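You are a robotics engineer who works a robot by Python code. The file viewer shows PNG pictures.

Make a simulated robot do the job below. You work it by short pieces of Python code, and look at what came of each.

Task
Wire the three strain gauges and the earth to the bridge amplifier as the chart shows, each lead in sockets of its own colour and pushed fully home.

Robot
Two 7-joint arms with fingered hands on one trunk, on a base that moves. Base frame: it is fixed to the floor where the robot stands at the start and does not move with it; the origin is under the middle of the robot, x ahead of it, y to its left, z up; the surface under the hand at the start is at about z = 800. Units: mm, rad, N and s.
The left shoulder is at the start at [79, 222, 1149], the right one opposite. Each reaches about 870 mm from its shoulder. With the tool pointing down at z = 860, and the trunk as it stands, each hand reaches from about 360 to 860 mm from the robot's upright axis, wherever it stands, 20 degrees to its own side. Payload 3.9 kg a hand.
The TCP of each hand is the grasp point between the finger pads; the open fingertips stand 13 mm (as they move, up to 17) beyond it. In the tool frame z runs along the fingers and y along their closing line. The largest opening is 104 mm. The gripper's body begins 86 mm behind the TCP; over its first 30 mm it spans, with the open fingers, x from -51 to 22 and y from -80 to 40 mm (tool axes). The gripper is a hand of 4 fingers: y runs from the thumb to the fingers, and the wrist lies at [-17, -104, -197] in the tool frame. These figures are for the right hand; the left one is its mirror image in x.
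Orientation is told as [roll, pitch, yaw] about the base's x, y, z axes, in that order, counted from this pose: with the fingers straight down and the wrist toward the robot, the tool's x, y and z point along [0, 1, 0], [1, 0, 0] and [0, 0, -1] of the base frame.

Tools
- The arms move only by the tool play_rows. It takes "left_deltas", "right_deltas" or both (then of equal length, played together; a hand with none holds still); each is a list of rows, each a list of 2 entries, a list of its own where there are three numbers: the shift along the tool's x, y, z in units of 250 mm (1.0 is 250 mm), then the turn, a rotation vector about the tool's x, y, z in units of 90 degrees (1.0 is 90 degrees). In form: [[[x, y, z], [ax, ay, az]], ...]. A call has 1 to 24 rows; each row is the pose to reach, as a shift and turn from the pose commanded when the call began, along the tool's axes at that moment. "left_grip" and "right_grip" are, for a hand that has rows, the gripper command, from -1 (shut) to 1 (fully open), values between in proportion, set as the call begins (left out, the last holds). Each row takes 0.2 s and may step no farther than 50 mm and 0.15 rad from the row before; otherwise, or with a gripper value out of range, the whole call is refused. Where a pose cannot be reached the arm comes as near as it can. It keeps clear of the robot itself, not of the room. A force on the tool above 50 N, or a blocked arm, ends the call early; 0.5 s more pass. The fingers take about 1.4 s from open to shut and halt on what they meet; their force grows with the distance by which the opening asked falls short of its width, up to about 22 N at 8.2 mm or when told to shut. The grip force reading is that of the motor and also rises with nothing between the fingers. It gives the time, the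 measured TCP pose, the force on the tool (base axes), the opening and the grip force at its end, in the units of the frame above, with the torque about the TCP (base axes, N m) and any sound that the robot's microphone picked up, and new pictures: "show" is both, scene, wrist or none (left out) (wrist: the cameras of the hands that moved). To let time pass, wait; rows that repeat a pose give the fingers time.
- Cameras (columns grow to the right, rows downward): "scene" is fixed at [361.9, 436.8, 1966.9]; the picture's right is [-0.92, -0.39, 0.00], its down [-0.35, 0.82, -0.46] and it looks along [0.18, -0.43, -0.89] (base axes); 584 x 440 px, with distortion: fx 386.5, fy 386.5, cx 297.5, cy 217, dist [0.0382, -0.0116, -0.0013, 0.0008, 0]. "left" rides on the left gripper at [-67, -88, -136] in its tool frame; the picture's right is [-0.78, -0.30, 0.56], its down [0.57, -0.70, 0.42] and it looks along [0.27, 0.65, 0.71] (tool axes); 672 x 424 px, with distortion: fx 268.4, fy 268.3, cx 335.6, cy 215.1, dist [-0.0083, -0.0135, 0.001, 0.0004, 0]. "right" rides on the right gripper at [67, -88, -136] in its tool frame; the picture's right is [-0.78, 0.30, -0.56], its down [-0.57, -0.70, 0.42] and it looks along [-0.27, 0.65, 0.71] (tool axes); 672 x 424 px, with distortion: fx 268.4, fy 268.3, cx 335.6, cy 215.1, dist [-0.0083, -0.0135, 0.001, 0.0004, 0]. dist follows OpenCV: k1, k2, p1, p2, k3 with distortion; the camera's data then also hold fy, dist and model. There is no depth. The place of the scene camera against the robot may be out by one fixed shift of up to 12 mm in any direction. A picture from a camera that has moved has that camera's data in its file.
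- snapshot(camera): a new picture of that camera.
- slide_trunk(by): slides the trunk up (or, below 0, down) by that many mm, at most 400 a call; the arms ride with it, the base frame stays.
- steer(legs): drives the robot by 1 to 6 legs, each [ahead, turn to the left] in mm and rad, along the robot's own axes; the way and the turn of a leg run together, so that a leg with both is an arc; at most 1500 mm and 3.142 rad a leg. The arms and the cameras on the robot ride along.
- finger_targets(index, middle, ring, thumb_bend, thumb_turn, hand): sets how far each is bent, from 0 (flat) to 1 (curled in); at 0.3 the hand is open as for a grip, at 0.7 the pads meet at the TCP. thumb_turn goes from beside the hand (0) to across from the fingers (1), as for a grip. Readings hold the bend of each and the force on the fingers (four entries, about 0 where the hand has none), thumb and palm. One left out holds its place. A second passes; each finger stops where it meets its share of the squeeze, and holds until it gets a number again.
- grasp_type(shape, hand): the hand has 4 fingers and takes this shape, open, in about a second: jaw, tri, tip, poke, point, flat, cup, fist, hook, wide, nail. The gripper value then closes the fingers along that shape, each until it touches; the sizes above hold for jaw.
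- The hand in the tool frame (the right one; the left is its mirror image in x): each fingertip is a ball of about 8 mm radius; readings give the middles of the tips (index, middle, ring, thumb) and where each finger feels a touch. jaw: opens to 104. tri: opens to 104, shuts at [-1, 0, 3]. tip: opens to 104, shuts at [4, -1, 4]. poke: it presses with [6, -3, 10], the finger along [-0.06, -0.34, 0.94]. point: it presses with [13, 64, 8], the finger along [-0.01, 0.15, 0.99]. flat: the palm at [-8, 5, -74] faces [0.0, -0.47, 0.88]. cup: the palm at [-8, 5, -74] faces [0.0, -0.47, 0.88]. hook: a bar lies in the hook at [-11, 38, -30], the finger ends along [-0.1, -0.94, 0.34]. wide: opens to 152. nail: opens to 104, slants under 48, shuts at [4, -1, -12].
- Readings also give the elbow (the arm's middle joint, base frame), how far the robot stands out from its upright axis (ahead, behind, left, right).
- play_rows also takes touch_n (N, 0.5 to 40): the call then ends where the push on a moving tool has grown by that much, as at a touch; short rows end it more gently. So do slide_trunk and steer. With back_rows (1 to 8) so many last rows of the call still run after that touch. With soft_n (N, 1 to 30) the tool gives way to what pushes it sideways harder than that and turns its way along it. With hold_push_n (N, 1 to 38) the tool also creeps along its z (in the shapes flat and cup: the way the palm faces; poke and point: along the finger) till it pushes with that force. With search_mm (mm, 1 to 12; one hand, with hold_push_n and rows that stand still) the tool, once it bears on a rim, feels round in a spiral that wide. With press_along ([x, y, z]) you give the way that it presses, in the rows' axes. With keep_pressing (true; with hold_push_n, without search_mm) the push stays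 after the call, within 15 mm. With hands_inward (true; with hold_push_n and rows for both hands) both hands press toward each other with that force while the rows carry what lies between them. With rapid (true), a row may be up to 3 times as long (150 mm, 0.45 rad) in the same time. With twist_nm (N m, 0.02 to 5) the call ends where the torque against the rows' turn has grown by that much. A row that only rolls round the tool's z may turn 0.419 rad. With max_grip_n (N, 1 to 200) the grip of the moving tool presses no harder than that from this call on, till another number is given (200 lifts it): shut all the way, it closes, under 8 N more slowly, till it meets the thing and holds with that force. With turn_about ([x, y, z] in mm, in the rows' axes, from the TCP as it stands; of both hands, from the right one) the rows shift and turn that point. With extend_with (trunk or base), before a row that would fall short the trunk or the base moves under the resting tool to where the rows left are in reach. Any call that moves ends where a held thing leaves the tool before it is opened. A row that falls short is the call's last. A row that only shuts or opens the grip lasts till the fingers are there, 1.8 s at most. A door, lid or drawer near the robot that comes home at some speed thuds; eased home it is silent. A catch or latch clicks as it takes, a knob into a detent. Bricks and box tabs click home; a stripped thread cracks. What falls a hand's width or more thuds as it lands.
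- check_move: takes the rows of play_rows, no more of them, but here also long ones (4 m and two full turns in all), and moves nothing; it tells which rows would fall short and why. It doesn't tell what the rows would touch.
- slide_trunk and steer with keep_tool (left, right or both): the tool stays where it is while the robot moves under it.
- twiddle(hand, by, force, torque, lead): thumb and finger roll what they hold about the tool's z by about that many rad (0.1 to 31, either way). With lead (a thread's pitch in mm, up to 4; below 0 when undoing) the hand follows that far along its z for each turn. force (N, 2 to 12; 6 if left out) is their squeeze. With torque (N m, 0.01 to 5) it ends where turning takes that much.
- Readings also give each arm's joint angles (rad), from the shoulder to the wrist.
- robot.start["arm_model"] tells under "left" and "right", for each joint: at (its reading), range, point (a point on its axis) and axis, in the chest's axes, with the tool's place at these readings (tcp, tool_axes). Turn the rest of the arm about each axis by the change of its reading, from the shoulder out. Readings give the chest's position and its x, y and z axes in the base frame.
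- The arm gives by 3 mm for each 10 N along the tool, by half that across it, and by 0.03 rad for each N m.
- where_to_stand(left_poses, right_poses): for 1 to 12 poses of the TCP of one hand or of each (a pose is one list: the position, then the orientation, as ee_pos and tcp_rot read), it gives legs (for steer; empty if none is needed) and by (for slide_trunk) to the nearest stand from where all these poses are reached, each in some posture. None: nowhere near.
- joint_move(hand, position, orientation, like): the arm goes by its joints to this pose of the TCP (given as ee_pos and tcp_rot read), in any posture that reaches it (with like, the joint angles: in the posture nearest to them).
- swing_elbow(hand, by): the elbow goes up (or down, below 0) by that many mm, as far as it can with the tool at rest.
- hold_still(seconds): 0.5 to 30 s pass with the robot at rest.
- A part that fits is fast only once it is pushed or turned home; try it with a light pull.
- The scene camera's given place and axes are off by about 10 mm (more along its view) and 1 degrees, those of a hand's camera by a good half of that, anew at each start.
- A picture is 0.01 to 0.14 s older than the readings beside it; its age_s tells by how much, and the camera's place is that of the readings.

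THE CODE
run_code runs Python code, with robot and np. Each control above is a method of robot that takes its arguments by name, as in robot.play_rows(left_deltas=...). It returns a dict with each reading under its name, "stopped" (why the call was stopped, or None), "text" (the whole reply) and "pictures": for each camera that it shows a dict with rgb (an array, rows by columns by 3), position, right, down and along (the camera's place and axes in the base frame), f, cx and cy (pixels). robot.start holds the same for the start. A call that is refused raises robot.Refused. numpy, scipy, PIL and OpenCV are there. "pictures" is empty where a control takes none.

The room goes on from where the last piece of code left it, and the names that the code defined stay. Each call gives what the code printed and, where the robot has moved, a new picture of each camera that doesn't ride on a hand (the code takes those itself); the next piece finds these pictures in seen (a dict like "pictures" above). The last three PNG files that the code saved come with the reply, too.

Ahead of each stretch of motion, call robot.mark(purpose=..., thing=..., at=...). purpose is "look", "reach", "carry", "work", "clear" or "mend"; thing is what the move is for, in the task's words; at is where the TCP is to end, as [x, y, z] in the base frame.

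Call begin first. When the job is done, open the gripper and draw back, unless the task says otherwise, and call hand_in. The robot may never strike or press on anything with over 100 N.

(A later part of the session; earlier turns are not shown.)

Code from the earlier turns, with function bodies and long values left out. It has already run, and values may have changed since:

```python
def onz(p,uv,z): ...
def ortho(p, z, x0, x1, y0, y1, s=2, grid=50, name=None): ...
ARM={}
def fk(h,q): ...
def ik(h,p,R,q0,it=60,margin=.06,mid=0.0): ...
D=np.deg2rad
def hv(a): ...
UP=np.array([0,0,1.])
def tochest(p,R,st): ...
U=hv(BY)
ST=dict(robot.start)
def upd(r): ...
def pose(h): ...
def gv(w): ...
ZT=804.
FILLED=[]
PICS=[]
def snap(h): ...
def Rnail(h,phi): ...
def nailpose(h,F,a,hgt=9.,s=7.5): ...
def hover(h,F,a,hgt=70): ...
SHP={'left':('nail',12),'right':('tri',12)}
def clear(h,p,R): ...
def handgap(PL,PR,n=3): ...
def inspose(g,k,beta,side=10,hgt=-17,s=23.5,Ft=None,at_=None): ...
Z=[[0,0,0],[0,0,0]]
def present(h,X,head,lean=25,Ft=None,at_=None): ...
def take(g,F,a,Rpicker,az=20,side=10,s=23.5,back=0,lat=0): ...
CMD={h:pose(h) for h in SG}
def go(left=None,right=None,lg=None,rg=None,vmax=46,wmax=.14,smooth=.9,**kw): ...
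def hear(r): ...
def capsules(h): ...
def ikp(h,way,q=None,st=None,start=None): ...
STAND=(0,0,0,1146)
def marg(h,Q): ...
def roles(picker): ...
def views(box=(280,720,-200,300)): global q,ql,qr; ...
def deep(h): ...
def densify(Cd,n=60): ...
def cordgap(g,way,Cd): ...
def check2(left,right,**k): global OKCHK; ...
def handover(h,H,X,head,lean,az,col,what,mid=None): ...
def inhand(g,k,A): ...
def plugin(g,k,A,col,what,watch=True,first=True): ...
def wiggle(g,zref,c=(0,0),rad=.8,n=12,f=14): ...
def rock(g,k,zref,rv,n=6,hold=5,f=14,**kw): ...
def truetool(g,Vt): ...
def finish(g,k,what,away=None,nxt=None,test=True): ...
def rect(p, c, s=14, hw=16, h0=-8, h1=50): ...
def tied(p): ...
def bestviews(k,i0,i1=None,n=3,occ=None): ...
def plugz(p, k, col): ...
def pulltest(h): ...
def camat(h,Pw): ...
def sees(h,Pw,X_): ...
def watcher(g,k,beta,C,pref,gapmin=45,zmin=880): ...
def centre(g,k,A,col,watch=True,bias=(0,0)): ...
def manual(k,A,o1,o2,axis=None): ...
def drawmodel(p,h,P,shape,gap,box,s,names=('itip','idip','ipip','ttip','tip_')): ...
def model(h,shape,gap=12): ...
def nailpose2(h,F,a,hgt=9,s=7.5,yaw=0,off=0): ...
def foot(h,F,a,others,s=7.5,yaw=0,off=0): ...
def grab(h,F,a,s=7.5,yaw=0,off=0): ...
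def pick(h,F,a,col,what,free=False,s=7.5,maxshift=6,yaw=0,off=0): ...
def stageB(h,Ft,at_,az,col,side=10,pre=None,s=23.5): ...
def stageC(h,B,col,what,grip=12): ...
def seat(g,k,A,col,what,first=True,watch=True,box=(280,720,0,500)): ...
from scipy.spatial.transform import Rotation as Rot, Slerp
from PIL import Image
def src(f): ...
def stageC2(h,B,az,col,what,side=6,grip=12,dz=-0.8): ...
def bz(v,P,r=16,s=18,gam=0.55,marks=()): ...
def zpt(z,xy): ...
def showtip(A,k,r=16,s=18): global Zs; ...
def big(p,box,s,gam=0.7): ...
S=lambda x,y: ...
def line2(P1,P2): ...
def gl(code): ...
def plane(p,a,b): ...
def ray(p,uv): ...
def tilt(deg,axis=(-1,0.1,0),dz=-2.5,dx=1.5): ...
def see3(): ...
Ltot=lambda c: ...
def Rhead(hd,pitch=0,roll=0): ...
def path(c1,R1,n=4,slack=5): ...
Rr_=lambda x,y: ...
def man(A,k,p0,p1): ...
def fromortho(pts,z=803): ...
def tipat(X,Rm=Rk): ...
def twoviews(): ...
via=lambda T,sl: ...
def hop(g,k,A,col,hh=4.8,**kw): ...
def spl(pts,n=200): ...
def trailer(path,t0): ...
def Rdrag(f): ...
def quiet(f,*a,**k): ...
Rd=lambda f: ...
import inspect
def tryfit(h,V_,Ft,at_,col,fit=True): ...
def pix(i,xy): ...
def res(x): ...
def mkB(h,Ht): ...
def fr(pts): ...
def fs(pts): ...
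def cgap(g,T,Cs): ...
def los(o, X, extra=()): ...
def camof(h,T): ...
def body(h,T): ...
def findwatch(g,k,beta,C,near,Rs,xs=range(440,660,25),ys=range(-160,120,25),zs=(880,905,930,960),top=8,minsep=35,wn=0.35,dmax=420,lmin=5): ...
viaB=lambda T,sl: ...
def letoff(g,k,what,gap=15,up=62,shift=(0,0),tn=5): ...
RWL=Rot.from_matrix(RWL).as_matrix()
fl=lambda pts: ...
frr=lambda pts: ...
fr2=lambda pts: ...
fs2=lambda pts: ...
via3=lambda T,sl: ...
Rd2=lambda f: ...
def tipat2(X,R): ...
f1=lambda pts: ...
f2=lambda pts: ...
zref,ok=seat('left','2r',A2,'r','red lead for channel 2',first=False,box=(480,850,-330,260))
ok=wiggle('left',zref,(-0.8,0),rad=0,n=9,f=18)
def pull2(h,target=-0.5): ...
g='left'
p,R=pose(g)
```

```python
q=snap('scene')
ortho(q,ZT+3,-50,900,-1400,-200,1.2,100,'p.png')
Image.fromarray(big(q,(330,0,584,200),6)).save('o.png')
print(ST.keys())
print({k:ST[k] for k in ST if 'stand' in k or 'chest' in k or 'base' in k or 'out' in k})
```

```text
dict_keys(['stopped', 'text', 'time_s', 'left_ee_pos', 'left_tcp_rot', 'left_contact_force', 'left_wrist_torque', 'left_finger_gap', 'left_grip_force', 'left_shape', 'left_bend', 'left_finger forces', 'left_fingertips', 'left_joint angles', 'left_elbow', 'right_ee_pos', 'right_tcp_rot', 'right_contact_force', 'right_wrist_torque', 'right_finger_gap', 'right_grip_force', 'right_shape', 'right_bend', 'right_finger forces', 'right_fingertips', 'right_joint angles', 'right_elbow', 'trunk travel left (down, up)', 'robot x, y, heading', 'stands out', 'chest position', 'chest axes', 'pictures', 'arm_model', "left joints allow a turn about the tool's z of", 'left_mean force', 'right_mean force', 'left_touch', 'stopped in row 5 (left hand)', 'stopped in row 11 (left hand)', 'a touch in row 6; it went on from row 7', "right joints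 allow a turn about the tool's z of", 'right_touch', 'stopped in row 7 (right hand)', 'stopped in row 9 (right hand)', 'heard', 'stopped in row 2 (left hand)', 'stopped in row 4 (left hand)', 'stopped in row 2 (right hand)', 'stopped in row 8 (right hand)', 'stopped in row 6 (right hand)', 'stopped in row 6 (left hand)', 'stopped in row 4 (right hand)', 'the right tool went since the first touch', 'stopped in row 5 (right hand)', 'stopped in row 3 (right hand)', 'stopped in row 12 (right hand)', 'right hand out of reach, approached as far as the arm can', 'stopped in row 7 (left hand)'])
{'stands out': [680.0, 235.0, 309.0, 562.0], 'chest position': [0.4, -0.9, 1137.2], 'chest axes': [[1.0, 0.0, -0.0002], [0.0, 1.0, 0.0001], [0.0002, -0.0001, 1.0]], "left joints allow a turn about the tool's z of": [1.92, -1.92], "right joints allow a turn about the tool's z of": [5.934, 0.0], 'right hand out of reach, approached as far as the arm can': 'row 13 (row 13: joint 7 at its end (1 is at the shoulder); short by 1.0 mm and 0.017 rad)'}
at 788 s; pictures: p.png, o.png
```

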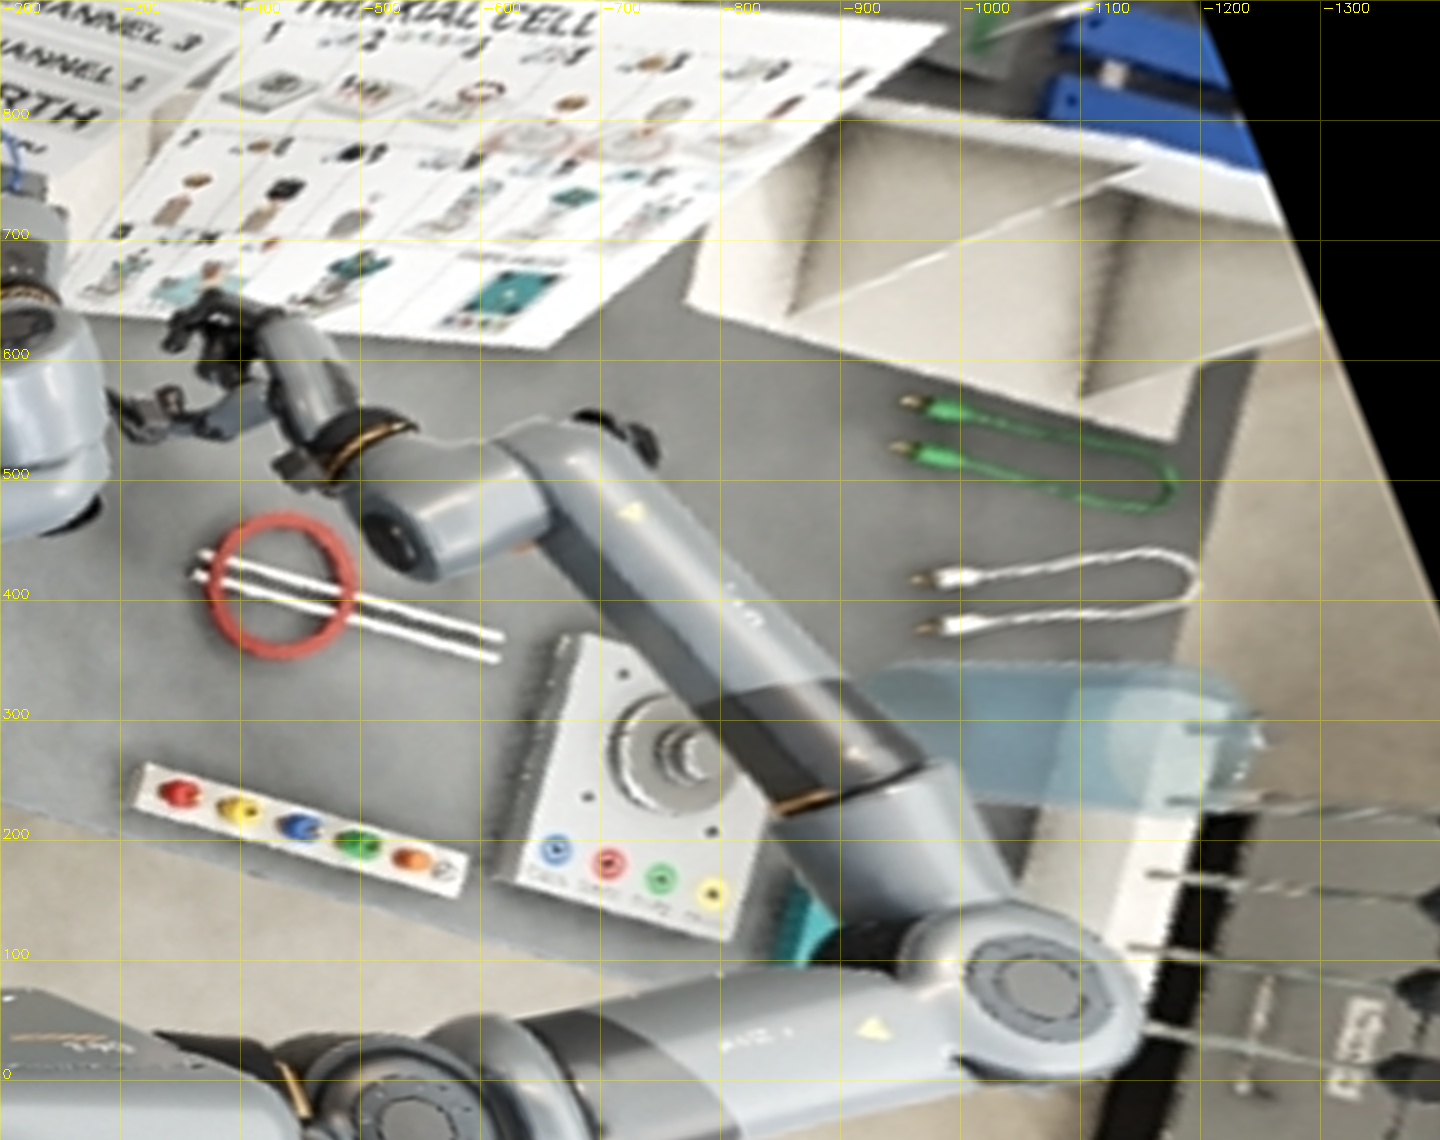

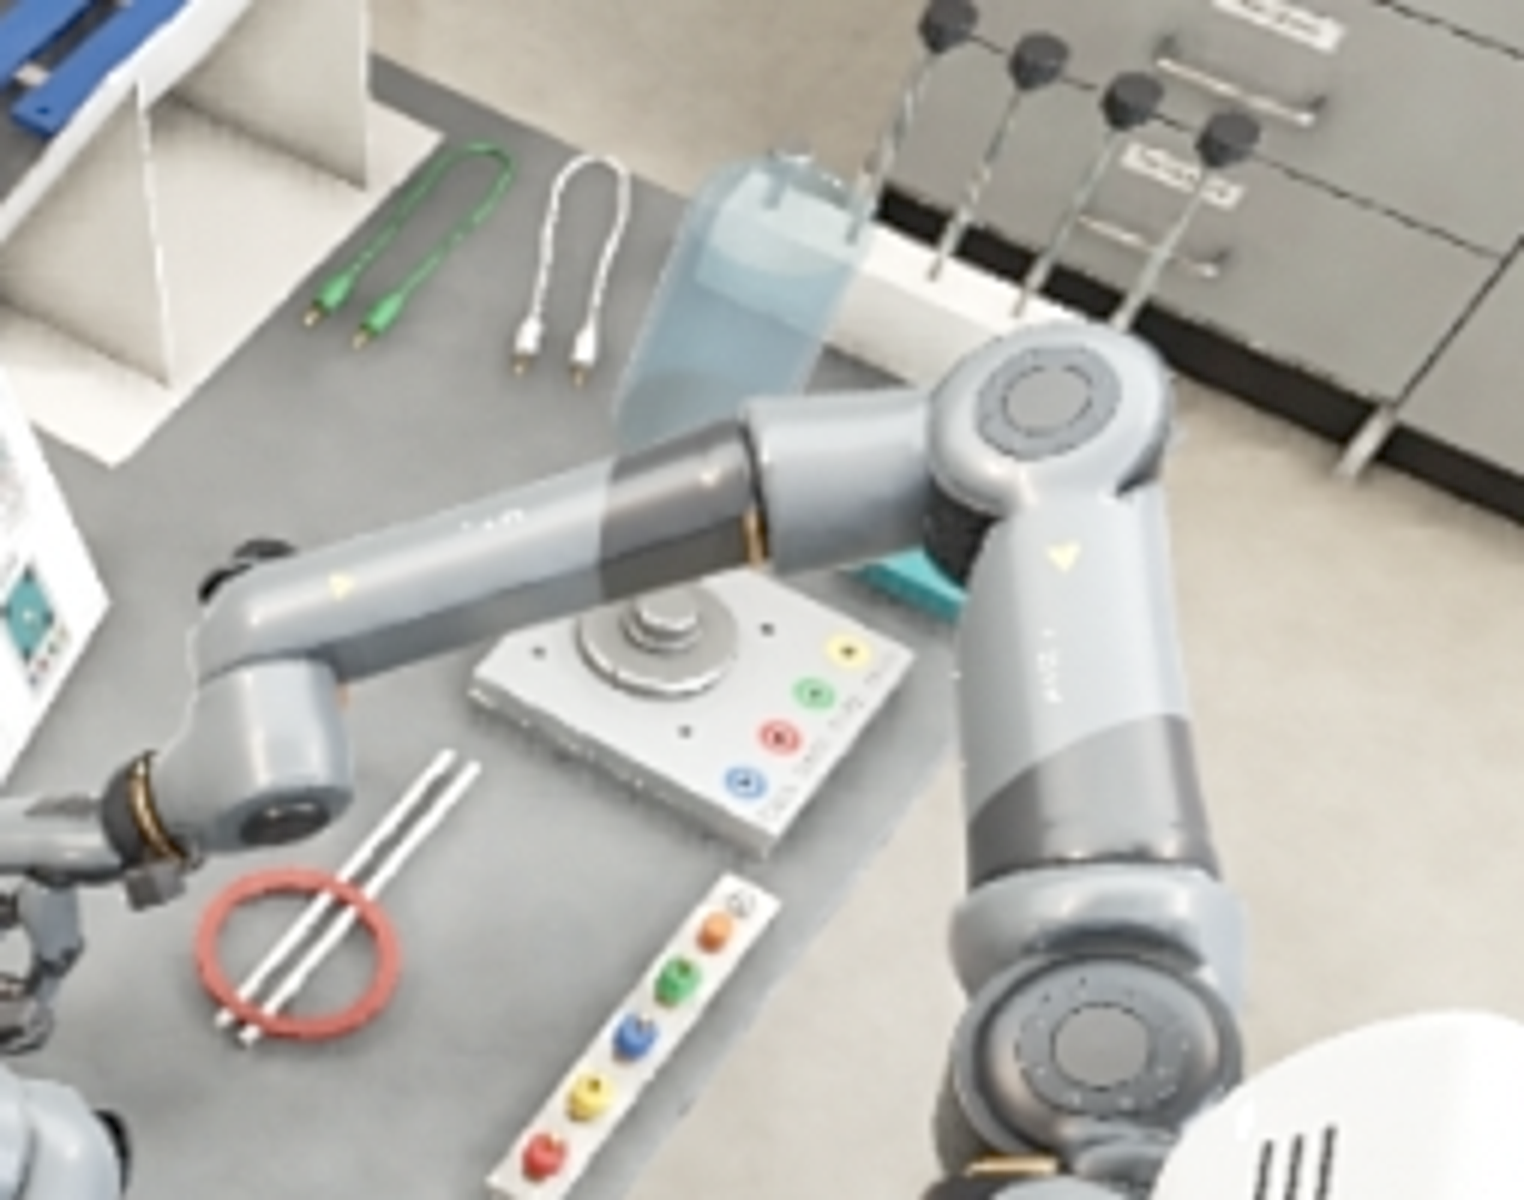

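```python
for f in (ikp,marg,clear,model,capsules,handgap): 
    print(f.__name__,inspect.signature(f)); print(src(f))
print(STAND, ST['robot x, y, heading'], ST['trunk travel left (down, up)'])
for uv in [(477,33),(584,85),(553,78)]: print('floor',uv,onz(q,np.array(uv,float),0).round(0))
for uv in [(355,335),(362,375),(395,400),(370,300),(400,290),(430,305)]: print('base',uv,onz(q,np.array(uv,float),150).round(0))
print(robot.start['arm_model']['left'])
```

```text
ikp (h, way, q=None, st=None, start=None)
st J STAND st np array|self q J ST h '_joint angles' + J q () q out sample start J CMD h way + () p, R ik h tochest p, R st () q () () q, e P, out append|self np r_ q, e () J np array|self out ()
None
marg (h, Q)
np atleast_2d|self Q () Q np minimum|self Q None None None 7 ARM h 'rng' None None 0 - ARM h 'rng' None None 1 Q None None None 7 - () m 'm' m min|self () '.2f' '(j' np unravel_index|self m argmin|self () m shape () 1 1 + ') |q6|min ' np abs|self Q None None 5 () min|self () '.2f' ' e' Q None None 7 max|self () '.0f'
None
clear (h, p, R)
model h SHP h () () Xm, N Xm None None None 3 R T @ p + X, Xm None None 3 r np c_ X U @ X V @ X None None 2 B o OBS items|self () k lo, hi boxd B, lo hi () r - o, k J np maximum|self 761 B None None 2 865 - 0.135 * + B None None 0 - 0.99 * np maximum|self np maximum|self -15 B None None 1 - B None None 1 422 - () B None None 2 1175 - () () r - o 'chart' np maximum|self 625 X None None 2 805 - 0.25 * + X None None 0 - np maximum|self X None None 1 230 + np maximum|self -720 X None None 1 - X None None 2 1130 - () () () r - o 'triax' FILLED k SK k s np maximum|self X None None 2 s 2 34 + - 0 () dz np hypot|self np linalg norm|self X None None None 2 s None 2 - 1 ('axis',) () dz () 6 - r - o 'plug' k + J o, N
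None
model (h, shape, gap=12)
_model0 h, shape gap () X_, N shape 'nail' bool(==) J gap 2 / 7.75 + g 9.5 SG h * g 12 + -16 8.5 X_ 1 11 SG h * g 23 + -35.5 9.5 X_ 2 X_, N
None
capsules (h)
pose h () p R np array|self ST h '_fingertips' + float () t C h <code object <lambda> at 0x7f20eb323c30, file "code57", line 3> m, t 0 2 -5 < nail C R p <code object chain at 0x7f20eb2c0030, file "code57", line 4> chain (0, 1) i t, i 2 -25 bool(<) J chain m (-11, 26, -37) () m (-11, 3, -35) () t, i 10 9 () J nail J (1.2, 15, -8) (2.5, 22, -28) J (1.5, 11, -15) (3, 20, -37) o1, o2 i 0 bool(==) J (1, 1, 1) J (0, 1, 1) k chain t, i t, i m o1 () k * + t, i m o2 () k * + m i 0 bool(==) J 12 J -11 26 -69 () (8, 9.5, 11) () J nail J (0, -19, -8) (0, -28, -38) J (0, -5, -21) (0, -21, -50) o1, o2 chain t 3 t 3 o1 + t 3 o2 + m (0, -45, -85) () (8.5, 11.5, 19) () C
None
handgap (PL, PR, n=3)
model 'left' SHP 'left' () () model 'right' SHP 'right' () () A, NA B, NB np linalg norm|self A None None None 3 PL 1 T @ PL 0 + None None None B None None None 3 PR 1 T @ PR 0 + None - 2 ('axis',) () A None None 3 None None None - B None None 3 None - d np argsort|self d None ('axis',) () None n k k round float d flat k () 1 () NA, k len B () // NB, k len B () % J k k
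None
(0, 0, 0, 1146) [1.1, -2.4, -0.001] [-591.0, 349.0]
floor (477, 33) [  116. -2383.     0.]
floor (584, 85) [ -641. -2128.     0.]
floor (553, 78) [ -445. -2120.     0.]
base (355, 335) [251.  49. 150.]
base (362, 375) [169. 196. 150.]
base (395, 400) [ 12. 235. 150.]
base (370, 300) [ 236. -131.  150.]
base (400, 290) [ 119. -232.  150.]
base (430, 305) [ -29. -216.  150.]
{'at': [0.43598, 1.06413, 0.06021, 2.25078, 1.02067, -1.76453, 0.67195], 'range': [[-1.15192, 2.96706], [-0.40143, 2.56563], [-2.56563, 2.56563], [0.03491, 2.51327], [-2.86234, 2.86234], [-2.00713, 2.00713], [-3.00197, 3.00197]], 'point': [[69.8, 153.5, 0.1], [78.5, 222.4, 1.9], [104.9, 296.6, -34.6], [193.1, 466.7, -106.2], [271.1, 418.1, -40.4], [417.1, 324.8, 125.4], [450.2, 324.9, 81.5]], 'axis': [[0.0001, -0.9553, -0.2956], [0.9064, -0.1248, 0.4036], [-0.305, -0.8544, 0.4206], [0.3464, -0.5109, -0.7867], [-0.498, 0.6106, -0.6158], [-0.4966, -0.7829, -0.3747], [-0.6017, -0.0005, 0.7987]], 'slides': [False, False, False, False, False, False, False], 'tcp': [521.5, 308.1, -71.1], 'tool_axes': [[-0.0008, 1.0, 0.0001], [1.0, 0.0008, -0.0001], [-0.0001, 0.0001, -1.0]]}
at 788 s; pictures: none, as the robot has not moved
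```

```python
print(src(tochest)); print(src(ik)); print(src(Rnail))
qL=np.array(ST['left_joint angles']); 
r_=ik('left',*tochest(*pose('left'),STAND),qL); print(r_)
print(ST['left_elbow'])
Xm,N=model('left','nail',23); print(list(zip(N,Xm.round(0).tolist())))
```

```text
st x, y hd, z rodr UP D hd () () Rb, Rb T np array|self p float () x, y z - @ Rb T R @
None
ARM h m np array|self q0 float () q, m 'rng' None None 0 margin + lo, m 'rng' None None 1 margin - hi range it () k fk h, q () pp, RR P, A np r_ p, pp - 300 / Rot from_matrix|self R, RR T @ () as_rotvec|self () e np linalg norm|self e () n n 0.0005 bool(<) J mid 0 bool(==) J k 12 bool(>) J J n 0.4 bool(>) J e 0.4 n / *= e np r_ np cross|self A, pp P - () T 300 / A T J np ones|self 7 () w range 2 () rep J w * Jw Jw T np linalg inv|self Jw Jw T @ 0.001 np eye|self 6 () * + () @ Ji w Ji e @ * dq mid J k 12 bool(<) J mid q, lo hi + 2 / - hi, lo - 2 / / 3 ** * g dq w np eye|self 7 () Ji Jw @ - g @ * += dq q dq + lo < dq 0 < & q dq + hi > dq 0 > & | b b any|self () J J rep 0 bool(==) J J np where|self b q, lo 1e-06 + <= q, hi 1e-06 - >= | & 0 1.0 () w J np clip|self q dq + lo, hi () q J fk h, q () pp, RR P, A q np linalg norm|self p, pp - () 300 np linalg norm|self Rot from_matrix|self R, RR T @ () as_rotvec|self () () * + P
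None
align AN h () (0, 0, 1) hv phi () UP ()
None
(array([ 0.97,  0.3 , -0.79,  1.66,  0.47, -1.44,  0.9 ]), np.float64(0.17335724123268142), array([[  69.8 ,  153.5 ,    0.1 ],
       [  86.74,  220.34,    8.56],
       [ 158.13,  234.58,  -38.72],
       [ 336.49,  242.19, -138.58],
       [ 397.05,  150.66, -111.55],
       [ 517.97,  -19.65,    6.26],
       [ 551.82,  -33.78,  -34.7 ]]))
[338.5, 239.8, 1005.0]
[('itip', [-8.0, 19.0, -12.0, 8.0]), ('idip', [-10.0, 31.0, -16.0, 8.0]), ('ipip', [-11.0, 42.0, -36.0, 10.0]), ('ttip', [-1.0, -20.0, -12.0, 8.0]), ('tip_', [-1.0, -38.0, -20.0, 11.0]), ('tmcp', [-1.0, -47.0, -50.0, 15.0]), ('mpip', [11.0, 26.0, -37.0, 10.0]), ('mdip', [11.0, 3.0, -35.0, 9.0]), ('imcp', [-12.0, 26.0, -69.0, 13.0]), ('mmcp', [11.0, 28.0, -69.0, 13.0]), ('rmcp', [36.0, 26.0, -67.0, 13.0]), ('tbase', [-0.0, -45.0, -85.0, 25.0]), ('palm1', [35.0, 0.0, -80.0, 16.0]), ('palm2', [33.0, -30.0, -110.0, 18.0]), ('palm3', [-0.0, 0.0, -90.0, 22.0]), ('flange', [17.0, -60.0, -138.0, 40.0]), ('w1', [17.0, -85.0, -170.0, 45.0]), ('wrist', [17.0, -104.0, -197.0, 55.0]), ('cam', [-67.0, -86.0, -134.0, 23.0]), ('arm', [-30.0, -75.0, -138.0, 12.0]), ('rpip', [33.0, 26.0, -39.0, 10.0]), ('rdip', [31.0, 2.0, -37.0, 9.0])]
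at 788 s; pictures: none, as the robot has not moved
```

```python
def world(P,st):
    Rb=Rot.from_euler('z',st[2],degrees=True).as_matrix(); return P@Rb.T+np.array([st[0],st[1],st[3]])
def tipL(X,R): return (np.array(X,float)-R@np.array([-12,56,3.7]),R)
FG=np.array([524,-962,ZT+6]); FW=np.array([510,-975,ZT+6])
poses={'Gpick':nailpose('left',FG,hv(80)),'rake0':tipL([398,-1030,ZT+9],Rhead(-95,8,0)),'rake1':tipL([500,-1020,ZT+9],Rhead(-80,8,0)),'Wpick':nailpose('left',FW,hv(72)),
       'high':(np.array([500,-900,1330.]),Rhead(-15,0,70)),'high2':(np.array([450,-300,1330.]),Rhead(0,0,70)),'land':(np.array([400,-60,1260.]),Rhead(0,0,70)),'set':nailpose('left',np.array([460,-70,ZT+6]),hv(90))}
print(Rhead(0,0,70)[:,0])
def best(h,T,st,n=14):
    rng=ARM[h]['rng']; out=[]
    rs=np.random.RandomState(0)
    for i in range(n):
        q0=np.array(ST[h+'_joint angles'])+rs.randn(7)*0.6*(i>0)
        q_,e,P=ik(h,*tochest(*T,st),np.clip(q0,rng[:,0]+0.05,rng[:,1]-0.05),mid=0.3) if 'mid' in inspect.signature(ik).parameters else ik(h,*tochest(*T,st),q0)
        out.append((e if e>1.5 else -min(np.minimum(q_-rng[:,0],rng[:,1]-q_)),q_,P))
    out.sort(key=lambda r:r[0]); return out[0]
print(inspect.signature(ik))
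for st in [(-97,-419,-103,1146),(-110,-480,-103,1146),(-100,-450,-85,1146),(-100,-450,-70,1146),(-115,-520,-60,1146)]:
    print(st)
    for k_,T_ in poses.items():
        s,q_,P=best('left',T_,st,8); print('   ',k_,round(s,2),q_.round(1),world(P[3],st).round(0))
```

```text
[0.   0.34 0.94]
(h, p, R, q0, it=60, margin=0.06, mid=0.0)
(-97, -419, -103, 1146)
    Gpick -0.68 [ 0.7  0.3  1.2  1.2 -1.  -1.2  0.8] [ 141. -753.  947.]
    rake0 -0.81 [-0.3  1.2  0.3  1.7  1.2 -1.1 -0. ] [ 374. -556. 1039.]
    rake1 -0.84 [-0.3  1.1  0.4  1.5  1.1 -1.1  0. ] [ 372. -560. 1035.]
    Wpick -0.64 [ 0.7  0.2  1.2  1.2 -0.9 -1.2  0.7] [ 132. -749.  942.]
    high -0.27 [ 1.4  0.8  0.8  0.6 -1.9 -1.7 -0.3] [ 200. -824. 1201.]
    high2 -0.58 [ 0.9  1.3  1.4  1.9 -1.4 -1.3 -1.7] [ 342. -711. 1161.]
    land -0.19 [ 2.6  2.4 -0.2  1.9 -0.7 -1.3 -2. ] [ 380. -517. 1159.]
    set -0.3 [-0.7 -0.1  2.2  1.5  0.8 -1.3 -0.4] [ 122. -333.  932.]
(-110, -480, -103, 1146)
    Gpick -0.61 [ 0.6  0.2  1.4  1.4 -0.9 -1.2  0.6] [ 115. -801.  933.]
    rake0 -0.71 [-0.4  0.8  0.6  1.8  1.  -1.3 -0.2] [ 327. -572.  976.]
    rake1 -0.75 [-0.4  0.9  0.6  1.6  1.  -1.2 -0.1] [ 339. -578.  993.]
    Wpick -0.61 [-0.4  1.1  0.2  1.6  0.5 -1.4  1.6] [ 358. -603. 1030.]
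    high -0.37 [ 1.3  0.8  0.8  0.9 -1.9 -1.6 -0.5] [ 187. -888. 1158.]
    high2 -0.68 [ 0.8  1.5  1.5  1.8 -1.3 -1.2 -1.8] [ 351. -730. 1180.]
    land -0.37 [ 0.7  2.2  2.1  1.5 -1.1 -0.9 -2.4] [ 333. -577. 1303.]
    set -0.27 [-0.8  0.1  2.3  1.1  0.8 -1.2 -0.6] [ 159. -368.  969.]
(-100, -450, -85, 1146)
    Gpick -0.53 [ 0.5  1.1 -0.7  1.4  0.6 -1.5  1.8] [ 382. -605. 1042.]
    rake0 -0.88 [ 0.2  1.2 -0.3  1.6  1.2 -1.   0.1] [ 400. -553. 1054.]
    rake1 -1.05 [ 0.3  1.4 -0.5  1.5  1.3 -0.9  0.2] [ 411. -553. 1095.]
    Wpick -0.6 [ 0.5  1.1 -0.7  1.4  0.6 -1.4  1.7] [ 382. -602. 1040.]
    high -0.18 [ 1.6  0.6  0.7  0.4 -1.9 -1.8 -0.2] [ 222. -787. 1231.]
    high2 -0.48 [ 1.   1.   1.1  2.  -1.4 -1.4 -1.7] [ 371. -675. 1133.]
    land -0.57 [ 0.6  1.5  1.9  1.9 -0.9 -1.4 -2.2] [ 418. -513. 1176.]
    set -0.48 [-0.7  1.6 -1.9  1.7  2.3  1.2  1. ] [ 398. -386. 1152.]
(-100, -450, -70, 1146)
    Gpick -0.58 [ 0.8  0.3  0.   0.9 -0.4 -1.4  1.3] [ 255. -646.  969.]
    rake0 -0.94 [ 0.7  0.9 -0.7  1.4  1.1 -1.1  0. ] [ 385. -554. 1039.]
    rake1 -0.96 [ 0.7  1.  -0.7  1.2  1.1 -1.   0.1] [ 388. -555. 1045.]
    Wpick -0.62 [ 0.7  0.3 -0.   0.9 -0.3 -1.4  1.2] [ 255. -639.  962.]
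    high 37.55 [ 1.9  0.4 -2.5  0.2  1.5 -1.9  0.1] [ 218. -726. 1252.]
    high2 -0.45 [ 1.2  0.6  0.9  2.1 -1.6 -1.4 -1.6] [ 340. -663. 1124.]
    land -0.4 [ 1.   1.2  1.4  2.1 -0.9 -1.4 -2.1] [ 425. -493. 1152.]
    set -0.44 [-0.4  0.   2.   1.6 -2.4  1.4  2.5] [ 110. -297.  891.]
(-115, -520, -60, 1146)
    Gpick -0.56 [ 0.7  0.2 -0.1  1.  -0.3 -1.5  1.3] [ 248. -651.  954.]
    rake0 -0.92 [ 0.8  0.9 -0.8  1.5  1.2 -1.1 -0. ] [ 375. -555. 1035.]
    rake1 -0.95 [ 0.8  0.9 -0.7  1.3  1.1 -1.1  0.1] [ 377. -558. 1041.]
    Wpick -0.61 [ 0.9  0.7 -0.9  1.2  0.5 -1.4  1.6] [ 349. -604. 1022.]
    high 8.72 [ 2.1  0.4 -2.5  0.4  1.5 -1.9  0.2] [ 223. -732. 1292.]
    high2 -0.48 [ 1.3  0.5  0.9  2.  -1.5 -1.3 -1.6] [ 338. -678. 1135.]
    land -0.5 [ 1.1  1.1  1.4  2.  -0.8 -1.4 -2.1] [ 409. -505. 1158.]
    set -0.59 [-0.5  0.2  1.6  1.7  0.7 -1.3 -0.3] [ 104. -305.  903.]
at 788 s; pictures: none, as the robot has not moved
```

```python
Mir=np.diag([1,-1,1.]); 
RWR=Mir@RWL@np.diag([-1,1,1.]); print(RWR, np.linalg.det(RWR))
p,R=CMD['left']; RL=Rhead(60,-15,0); sl=Slerp([0,1],Rot.from_matrix([R,RL]))
wayL=[(np.array([540,20,1020.]),sl(0.25).as_matrix()),(np.array([450,360,1040.]),RL)]
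p,R=CMD['right']; sl=Slerp([0,1],Rot.from_matrix([R,RWR]))
wayR=[(np.array([500,-300,950.]),sl(0.3).as_matrix()),(np.array([400,-330,1020.]),RWR)]
check2(wayL,wayR)
Q=ikp('left',wayL); print(marg('left',Q),Q[-1].round(2))
Q=ikp('right',wayR); print(marg('right',Q),Q[-1].round(2))
```

```text
[[-0.54  0.83  0.12]
 [ 0.66  0.33  0.67]
 [ 0.52  0.44 -0.73]] 1.0000000000000002
left 13 rows {}
right 13 rows {}
hands (118.2, 'cam', 'cam') 0
['left hand would fall short: row 9, 10, 11, 12, 13 (row 9: joint 4, 6 at its end (1 is at the shoulder); short by 19.0 mm and 0.052 rad; another posture of the arm reaches the last pose; with extend_with the robot looks for a place from which the rows are in reach)', 'right hand would fall short: row 6, 7, 8, 9, 10, 11, 12, 13 (row 6: joint 7 at its end (1 is at the shoulder); short by 10.0 mm and 0.035 rad; another posture of the arm reaches the last pose; with extend_with the robot looks for a place from which the rows are in reach)']
m0.06(j4) |q6|min 1.52 e43 [ 0.43 -0.09  0.07  2.26 -0.95 -1.92  0.42  0.02]
m0.06(j3) |q6|min 0.20 e230 [  2.52   2.51  -2.51   2.25  -1.39   0.8   -2.94 230.08]
at 788 s; pictures: scene
```

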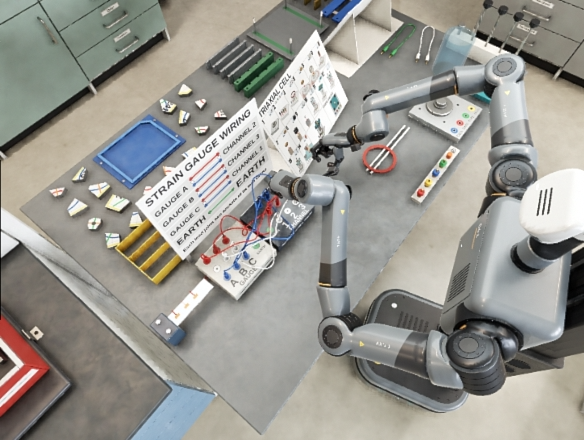

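```python
for f in (roles,deep,take,present,inspose): print(f.__name__,src(f))
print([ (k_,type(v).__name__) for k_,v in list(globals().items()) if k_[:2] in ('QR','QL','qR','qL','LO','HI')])
print(ARM['right']['rng'])
print(len(PICS)); 
print([(p_['id'],p_['cam'],round(p_['t']),p_['tcp'][0].round(0).tolist()) for p_ in PICS if p_['cam']=='right' and 'tcp' in p_][::12])
```

```text
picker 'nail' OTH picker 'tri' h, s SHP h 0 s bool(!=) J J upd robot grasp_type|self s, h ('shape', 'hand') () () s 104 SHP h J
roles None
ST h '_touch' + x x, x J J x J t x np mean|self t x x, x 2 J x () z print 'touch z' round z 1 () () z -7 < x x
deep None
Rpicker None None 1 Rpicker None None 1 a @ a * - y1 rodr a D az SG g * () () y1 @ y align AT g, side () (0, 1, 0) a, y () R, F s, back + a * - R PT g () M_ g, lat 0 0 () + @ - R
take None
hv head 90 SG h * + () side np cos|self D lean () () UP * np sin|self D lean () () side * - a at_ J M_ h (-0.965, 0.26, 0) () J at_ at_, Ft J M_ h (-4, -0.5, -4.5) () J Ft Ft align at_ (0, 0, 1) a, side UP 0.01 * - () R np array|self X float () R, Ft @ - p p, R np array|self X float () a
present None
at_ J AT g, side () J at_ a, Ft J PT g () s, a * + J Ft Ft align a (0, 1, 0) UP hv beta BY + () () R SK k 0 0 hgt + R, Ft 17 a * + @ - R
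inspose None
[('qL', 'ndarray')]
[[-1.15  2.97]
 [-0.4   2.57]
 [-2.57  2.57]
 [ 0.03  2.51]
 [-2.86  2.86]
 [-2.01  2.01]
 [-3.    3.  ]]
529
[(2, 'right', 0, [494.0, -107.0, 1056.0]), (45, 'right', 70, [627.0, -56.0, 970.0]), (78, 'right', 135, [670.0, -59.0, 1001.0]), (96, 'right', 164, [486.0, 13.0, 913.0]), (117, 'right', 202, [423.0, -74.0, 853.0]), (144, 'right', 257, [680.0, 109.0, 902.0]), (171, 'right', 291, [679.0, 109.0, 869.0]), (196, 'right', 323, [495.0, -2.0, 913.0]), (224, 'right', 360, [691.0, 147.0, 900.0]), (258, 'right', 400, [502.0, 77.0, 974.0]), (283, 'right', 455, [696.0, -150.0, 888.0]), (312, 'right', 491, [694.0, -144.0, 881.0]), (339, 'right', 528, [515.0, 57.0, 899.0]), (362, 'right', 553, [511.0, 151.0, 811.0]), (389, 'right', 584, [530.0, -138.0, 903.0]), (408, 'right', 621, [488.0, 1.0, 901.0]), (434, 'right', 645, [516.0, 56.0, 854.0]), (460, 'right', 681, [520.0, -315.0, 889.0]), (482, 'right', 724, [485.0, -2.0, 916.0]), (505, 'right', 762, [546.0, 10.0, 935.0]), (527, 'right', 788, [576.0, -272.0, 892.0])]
at 788 s; pictures: none, as the robot has not moved
```

```python
print(robot.start['arm_model']['right']['at'], robot.start['right_joint angles'], robot.start['left_joint angles'])
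XL=[510,140,900]
PpL,FwL,awL=present('left',XL,-3,20,np.array([4,-1,-10.]),np.array([0.96,0.28,0]))
TK=take('right',FwL,awL,PpL[1],34,10); TKb=take('right',FwL,awL,PpL[1],34,10,back=55,lat=12)
print(PpL,TK)
def trace(h,way,q0,st=STAND,start=None,lab=None):
    Q=ikp(h,way,q=q0,st=st,start=start); print(lab,marg(h,Q),Q[-1][:7].round(2)); return Q[-1][:7]
qR=np.array(ST['right_joint angles'])
for lab,q0 in (('flipped',qR),('start',np.array(robot.start['right_joint angles']))):
    q_,e,P=ik('right',*tochest(*TKb,STAND),q0,it=120,mid=0.3); print(lab,q_.round(2),round(e,1),world(P[3],STAND).round(0))
    q1=trace('right',[TK],q_,start=TKb,lab='take')
    for k_ in ('Eg','Gg','2w'):
        trace('right',[inspose('right',k_,10)],q1,start=TK,lab=k_)
    trace('right',[inspose('right','Aw',25)],q1,start=TK,st=(20,110,0,1146),lab='Aw')
```

```text
[1.15977, 1.16885, -0.6812, 2.08567, -1.982, 1.62263, -2.08706] [1.161, 1.169, -0.681, 2.086, -1.983, 1.623, -2.087] [0.436, 1.065, 0.061, 2.251, 1.021, -1.765, 0.672]
(array([511.52, 129.29, 899.93]), array([[-0.26,  0.96, -0.05],
       [ 0.34,  0.05, -0.94],
       [-0.9 , -0.26, -0.34]])) (array([506.79, 131.37, 925.76]), array([[-0.52,  0.84,  0.17],
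       [ 0.81,  0.41,  0.42],
       [ 0.28,  0.35, -0.89]]))
flipped [ 1.45  0.93 -1.32  2.   -2.38  0.72 -1.76] 0.0 [ 339. -366. 1184.]
take m0.30(j5) |q6|min 0.74 e0 [ 1.36  0.79 -1.34  1.95 -2.56  0.76 -1.67]
Eg m0.32(j5) |q6|min 0.81 e0 [ 1.43  0.66 -1.41  1.47 -2.41  1.17 -1.71]
Gg m0.32(j5) |q6|min 0.81 e0 [ 1.46  0.43 -1.39  1.22 -2.4   1.18 -1.74]
2w m0.32(j5) |q6|min 0.80 e0 [ 1.38  0.95 -1.43  1.72 -2.41  1.11 -1.7 ]
Aw m0.37(j5) |q6|min 0.63 e0 [ 1.5   0.4  -1.48  0.95 -2.15  0.8  -2.14]
start [ 1.32  0.91 -1.2   2.   -2.37  0.77 -1.86] 0.0 [ 337. -371. 1154.]
take m0.31(j5) |q6|min 0.78 e0 [ 1.25  0.78 -1.24  1.94 -2.55  0.8  -1.79]
Eg m0.32(j5) |q6|min 0.84 e0 [ 1.33  0.65 -1.29  1.48 -2.48  1.22 -1.77]
Gg m0.32(j5) |q6|min 0.85 e0 [ 1.38  0.42 -1.28  1.23 -2.49  1.22 -1.8 ]
2w m0.32(j5) |q6|min 0.84 e0 [ 1.26  0.94 -1.29  1.73 -2.46  1.17 -1.77]
Aw m0.40(j5) |q6|min 0.66 e0 [ 1.43  0.4  -1.35  0.96 -2.25  0.85 -2.19]
at 788 s; pictures: none, as the robot has not moved
```

```python
def mval(h,Q):
    rng=ARM[h]['rng']; return float(np.minimum(Q[:,:7]-rng[:,0],rng[:,1]-Q[:,:7]).min()), float(Q[:,7].max()), float(np.abs(Q[:,5]).min())
res=[]
for pos in [(460,380,1020),(440,420,1020),(480,350,1020),(400,450,1020),(450,400,990)]:
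  for hd in (30,45,60):
    for pt in (-15,-30,-45):
        RL=Rhead(hd,pt,0); p,R=CMD['left']; sl=Slerp([0,1],Rot.from_matrix([R,RL]))
        way=[(np.array([560,20,1010.]),sl(0.25).as_matrix()),(np.array(pos,float),RL)]
        Q=ikp('left',way); m=mval('left',Q); res.append((m,pos,hd,pt,Q[-1][:7].round(1)))
res.sort(key=lambda r:-r[0][0]+r[0][1]); [print(r) for r in res[:10]]
res=[]
for pos in [(450,-300,980),(470,-250,980),(430,-330,980),(480,-280,1000)]:
  for nm in [(-15,0,25),(-15,0,0),(0,0,10),(-30,0,20),(-30,0,0)]:
        way=[(np.array(pos,float),Rhead(*nm))]
        Q=ikp('right',way); m=mval('right',Q); res.append((m,pos,nm,Q[-1][:7].round(1)))
res.sort(key=lambda r:-r[0][0]+r[0][1]); [print(r) for r in res[:6]]
```

```text
((0.06000000000000005, 0.07834328683043283, 1.5036923140155003), (480, 350, 1020), 45, -30, array([ 0.1,  0.8, -0.3,  2.5, -0.3, -1.8,  1.1]))
((0.06000000000000005, 0.08871906148278408, 1.499073610289978), (480, 350, 1020), 45, -45, array([ 0. ,  1. , -0.4,  2.4, -0.6, -1.7,  1.4]))
((0.06000000000000005, 0.10065949062952578, 1.5074533362271576), (440, 420, 1020), 60, -45, array([-0.1,  0.9, -0.3,  2.4, -0.7, -1.8,  1.3]))
((0.06000000000000005, 0.1236338493658204, 1.3363080994425196), (460, 380, 1020), 45, -45, array([-0.2,  0.4, -0.2,  2.4, -0.9, -1.3,  0.9]))
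((0.06000000000000005, 0.1239765821986175, 1.5072603146324453), (480, 350, 1020), 60, -45, array([ 0.2,  0.7, -0.5,  2.2, -0.8, -1.9,  1.2]))
((0.06000000000000005, 0.13082241800991057, 1.4996777355857644), (460, 380, 1020), 30, -15, array([ 0.3,  0.1,  0.2,  2.5, -0.3, -1.8,  0.2]))
((0.06000000000000005, 0.14488282689469684, 1.502505942645873), (460, 380, 1020), 45, -30, array([ 0. ,  0.2, -0.1,  2.5, -0.6, -1.6,  0.6]))
((0.06000000000000005, 0.14799091966684297, 1.499774984262269), (440, 420, 1020), 30, -15, array([ 0.4, -0.1,  0.5,  2.4, -0.4, -1.8, -0.2]))
((0.06000000000000005, 0.16853515395759971, 1.3985757304472721), (450, 400, 990), 45, -30, array([-0.1,  0. ,  0. ,  2.4, -0.7, -1.4,  0.5]))
((0.06000000000000005, 0.17031018651842128, 1.1925246334415798), (450, 400, 990), 45, -45, array([-0.3,  0.3, -0.1,  2.4, -0.9, -1.2,  1. ]))
((0.3653498410314131, 0.01670024305207979, 0.439011017601637), (480, -280, 1000), (0, 0, 10), array([ 1.5,  2. , -1.5,  2.1, -1.5,  0.7, -2.6]))
((0.31381243428691796, 0.03779853739739853, 0.419703241499077), (480, -280, 1000), (-15, 0, 25), array([ 1.4,  2.1, -1.6,  2.2, -1.5,  0.6, -2.3]))
((0.29171519725411965, 0.020229756248560177, 0.44138268237540035), (470, -250, 980), (0, 0, 10), array([ 1.5,  2. , -1.5,  2.2, -1.6,  0.7, -2.4]))
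((0.2917565015174537, 0.020863947171539398, 0.42835987576292944), (450, -300, 980), (0, 0, 10), array([ 1.4,  2.1, -1.6,  2.2, -1.5,  0.7, -2.7]))
((0.3016953907382942, 0.11352025896946219, 0.5271038429454159), (480, -280, 1000), (-30, 0, 0), array([ 1.6,  1.8, -1.5,  2.2, -1.9,  1.3, -1.8]))
((0.2535243989609093, 0.06918758744282275, 0.40892678629452534), (450, -300, 980), (-15, 0, 25), array([ 1.4,  2.2, -1.6,  2.3, -1.4,  0.5, -2.5]))
at 788 s; pictures: none, as the robot has not moved
```

```python
def tow(T,st):
    Rb=Rot.from_euler('z',st[2],degrees=True).as_matrix(); return (Rb@T[0]+np.array([st[0],st[1],st[3]-STAND[3]]),Rb@T[1])
def elb(h,Q,st): return np.array([world(fk(h,q_[:7])[2][3],st) for q_ in Q])
STAND=(1.1,-2.4,0,1137)
PK=(np.array([520,330,1020.]),Rhead(0,-8,0)); p,R=CMD['left']; sl=Slerp([0,1],Rot.from_matrix([R,PK[1]]))
wayL=[(np.array([570,20,1010.]),sl(0.25).as_matrix()),PK]
Q=ikp('left',wayL); print(mval('left',Q),Q[-1].round(2),elb('left',Q[-1:],STAND)); qP=Q[-1][:7]
for d,hd in ((300,-100),(350,-100),(400,-100),(330,-92)):
    st=(d*np.cos(D(hd)),d*np.sin(D(hd)),hd,1137)
    P0=tow(PK,st); LK=(np.array([440,-770,1030.]),Rhead(-45,0,0))
    Q=ikp('left',[LK],q=qP,st=st,start=P0); print(d,hd,P0[0].round(0),'look',np.round(mval('left',Q),2),Q[-1][:7].round(1),elb('left',Q[-1:],st).round(0))
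    Hh=hover('left',FG,hv(80),66); T=nailpose('left',FG,hv(80))
    Q2=ikp('left',[(Hh[0]+[-10,30,70],Rhead(-12,0,0)),Hh,T],q=Q[-1][:7],st=st,start=LK); print('    G',np.round(mval('left',Q2),2),Q2[-1][:7].round(1),elb('left',Q2[-1:],st).round(0))
    Q3=ikp('left',[(poses['rake0'][0]+[0,0,120],poses['rake0'][1]),poses['rake0'],poses['rake1']],q=Q[-1][:7],st=st,start=LK); print('    rake',np.round(mval('left',Q3),2),Q3[-1][:7].round(1),elb('left',Q3[-1:],st).round(0))
```

```text
(0.15918788799972328, 0.028272921530495126, 1.5086190380858644) [ 0.18  0.88  0.17  2.34  0.77 -1.62  0.52  0.  ] [[146.19 443.99 965.86]]
300 -100 [ 183. -865. 1020.] look [0.06 0.03 1.65] [-0.1  0.9  0.7  2.2  0.6 -1.9  0.8] [[ 395. -439.  977.]]
    G [0.09 0.12 1.44] [ 0.6  0.8 -0.2  0.8  0.2 -1.4  1.6] [[ 311. -618. 1007.]]
    rake [0.11 0.08 1.17] [ 0.4  1.   0.   1.   0.9 -1.2  0. ] [[ 365. -564. 1011.]]
350 -100 [ 174. -914. 1020.] look [0.06 0.07 1.65] [-0.3  0.9  0.8  2.3  0.7 -1.9  0.8] [[ 386. -442.  972.]]
    G [0.09 0.08 1.55] [ 0.4  0.9 -0.1  1.1  0.3 -1.5  1.6] [[ 340. -610.  984.]]
    rake [0.11 0.05 1.2 ] [ 0.2  1.   0.2  1.3  0.9 -1.2  0.1] [[ 379. -559.  998.]]
400 -100 [ 165. -963. 1020.] look [  0.06 108.06   1.65] [-0.4  0.8  1.   2.4  0.7 -1.9  0.7] [[ 368. -450.  965.]]
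    G [0.09 0.09 1.6 ] [ 0.1  0.9  0.   1.3  0.3 -1.6  1.6] [[ 353. -608.  972.]]
    rake [0.11 0.05 1.23] [-0.1  1.   0.3  1.5  0.9 -1.2  0.1] [[ 381. -560.  988.]]
330 -92 [ 300. -861. 1020.] look [0.06 0.01 1.65] [-0.1  1.1  0.4  2.4  0.7 -1.9  1.1] [[ 467. -426. 1006.]]
    G [0.09 0.1  1.58] [ 0.7  0.8 -0.5  1.   0.4 -1.6  1.7] [[ 386. -602. 1001.]]
    rake [0.12 0.06 1.16] [ 0.4  1.  -0.2  1.3  0.9 -1.2  0.2] [[ 435. -542. 1009.]]
at 788 s; pictures: none, as the robot has not moved
```

```python
PK=(np.array([505,365,1040.]),Rhead(0,-10,0)); p,R=CMD['left']; sl=Slerp([0,1],Rot.from_matrix([R,PK[1]]))
wayL=[(np.array([570,20,1015.]),sl(0.25).as_matrix()),PK]
wayR=[(np.array([480,-280,1000.]),Rhead(-5,0,12))]
SHP['left']=('tri',15)
check2(wayL,wayR)
st=(310*np.cos(D(-100)),310*np.sin(D(-100)),-100,1137); print(st,tow(PK,st)[0],tow(wayR[-1],st)[0])
```

```text
left 12 rows {}
right 12 rows {}
hands (118.2, 'cam', 'cam') 0
['every row is in reach']
(np.float64(-53.830935076748396), np.float64(-305.2904034337845), -100, 1137) [ 217.93 -866.   1040.  ] [-412.93 -729.38 1000.  ]
at 788 s; pictures: scene
```

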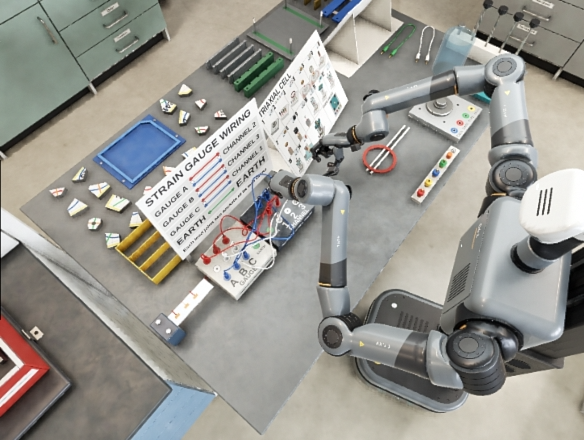

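```python
robot.mark(purpose="clear",thing="red lead for channel 2",at=[505,365,1040])
r=go(left=wayL,right=wayR,vmax=46)
print(ST['left_elbow'],ST['right_elbow'],ST['stands out'],ST['chest position'])
q=snap('scene'); ql=snap('left'); qr=snap('right')
Image.fromarray(big(q,(0,0,584,440),2)).save('p.png')
```

```text
left t 790.9 stop: None p [505.1, 367.4, 1039.0] F [-0.1, -0.5, 0.0] T [0.02, -0.02, 0.01] gap 14.2 grip 0.0 ff [0.0, 0.1, 0.0, 0.0, 0.1, 0.1] q [0.138, 0.838, 0.326, 2.344, 0.824, -1.641, 0.405]
   err [ 0.1  2.4 -1. ] [-0.17 -0.08 -0.03]
right t 790.9 stop: None p [479.7, -280.6, 999.6] F [-1.0, -0.3, 0.5] T [-0.02, 0.02, -0.01] gap 24.8 grip 0.0 ff [0.1, 0.0, 0.0, 0.0, 0.0, 0.1] q [1.461, 2.023, -1.482, 2.168, -1.508, 0.77, -2.461]
   err [-0.3 -0.6 -0.4] [ 0.03 -0.06  0.02]
[137.0, 441.6, 960.1] [73.7, -493.4, 1246.1] [555.0, 235.0, 521.0, 568.0] [0.0, 0.6, 1138.7]
at 791 s; pictures: scene, p.png
```

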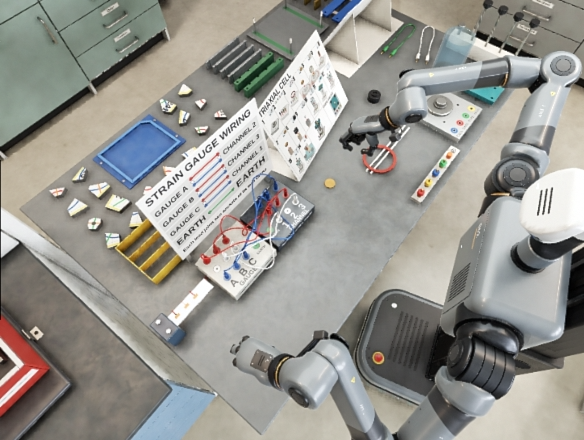

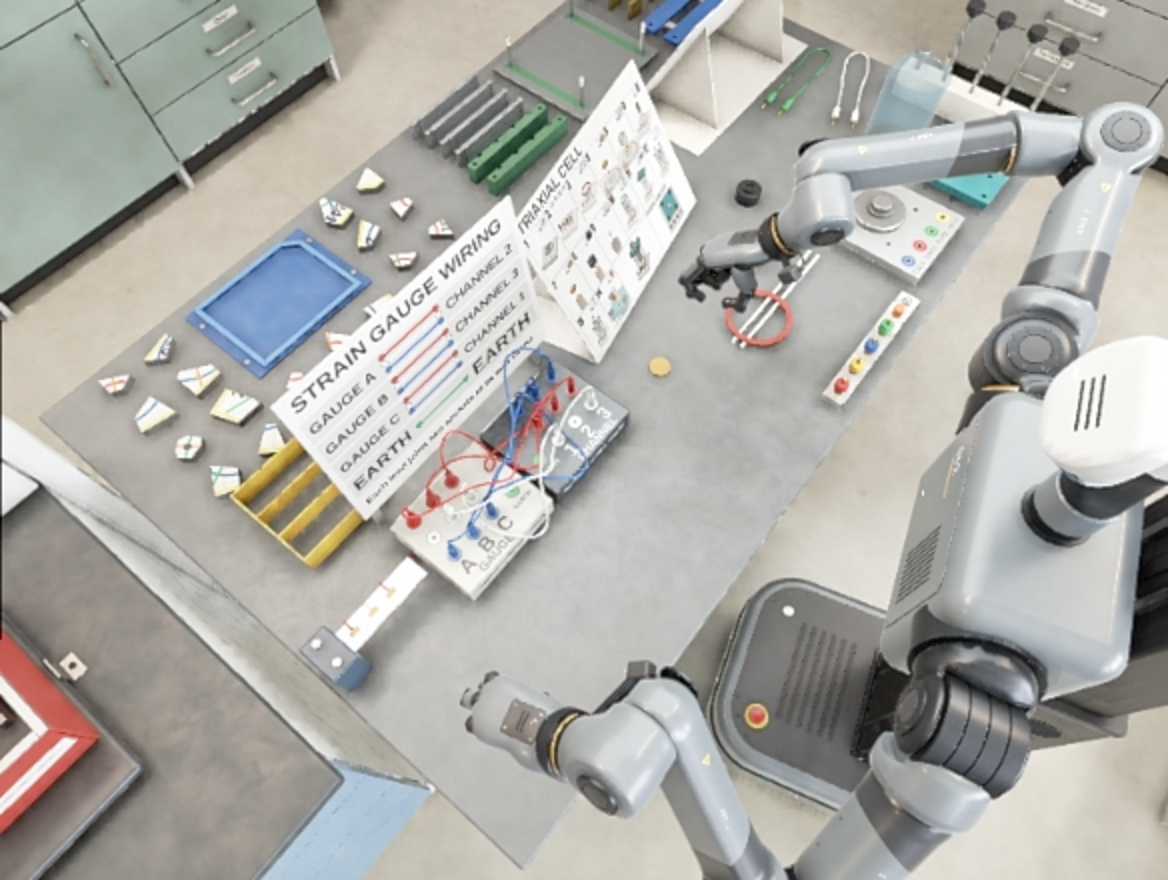

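```python
robot.mark(purpose="reach",thing="green earth lead",at=[520,-968,797])
r=upd(robot.steer(legs=[[0,float(D(-100))],[310,0]]))
print(r['stopped'],ST['robot x, y, heading'],ST['chest position'],ST['left_elbow'])
for h in ('left','right'): CMD[h]=pose(h); print(h,pose(h)[0])
hear(r)
q=snap('scene'); ql=snap('left')
Image.fromarray(big(ql,(0,0,672,424),2)).save('o.png')
Image.fromarray(big(q,(300,0,584,240),5)).save('p.png')
```

```text
None [-68.5, -310.5, -1.785] [-68.0, -311.8, 1138.5] [335.7, -537.5, 957.1]
left [ 184.2 -882.8 1038.8]
right [-443.1 -720.1  999.9]
at 798 s; pictures: scene, o.png, p.png
```

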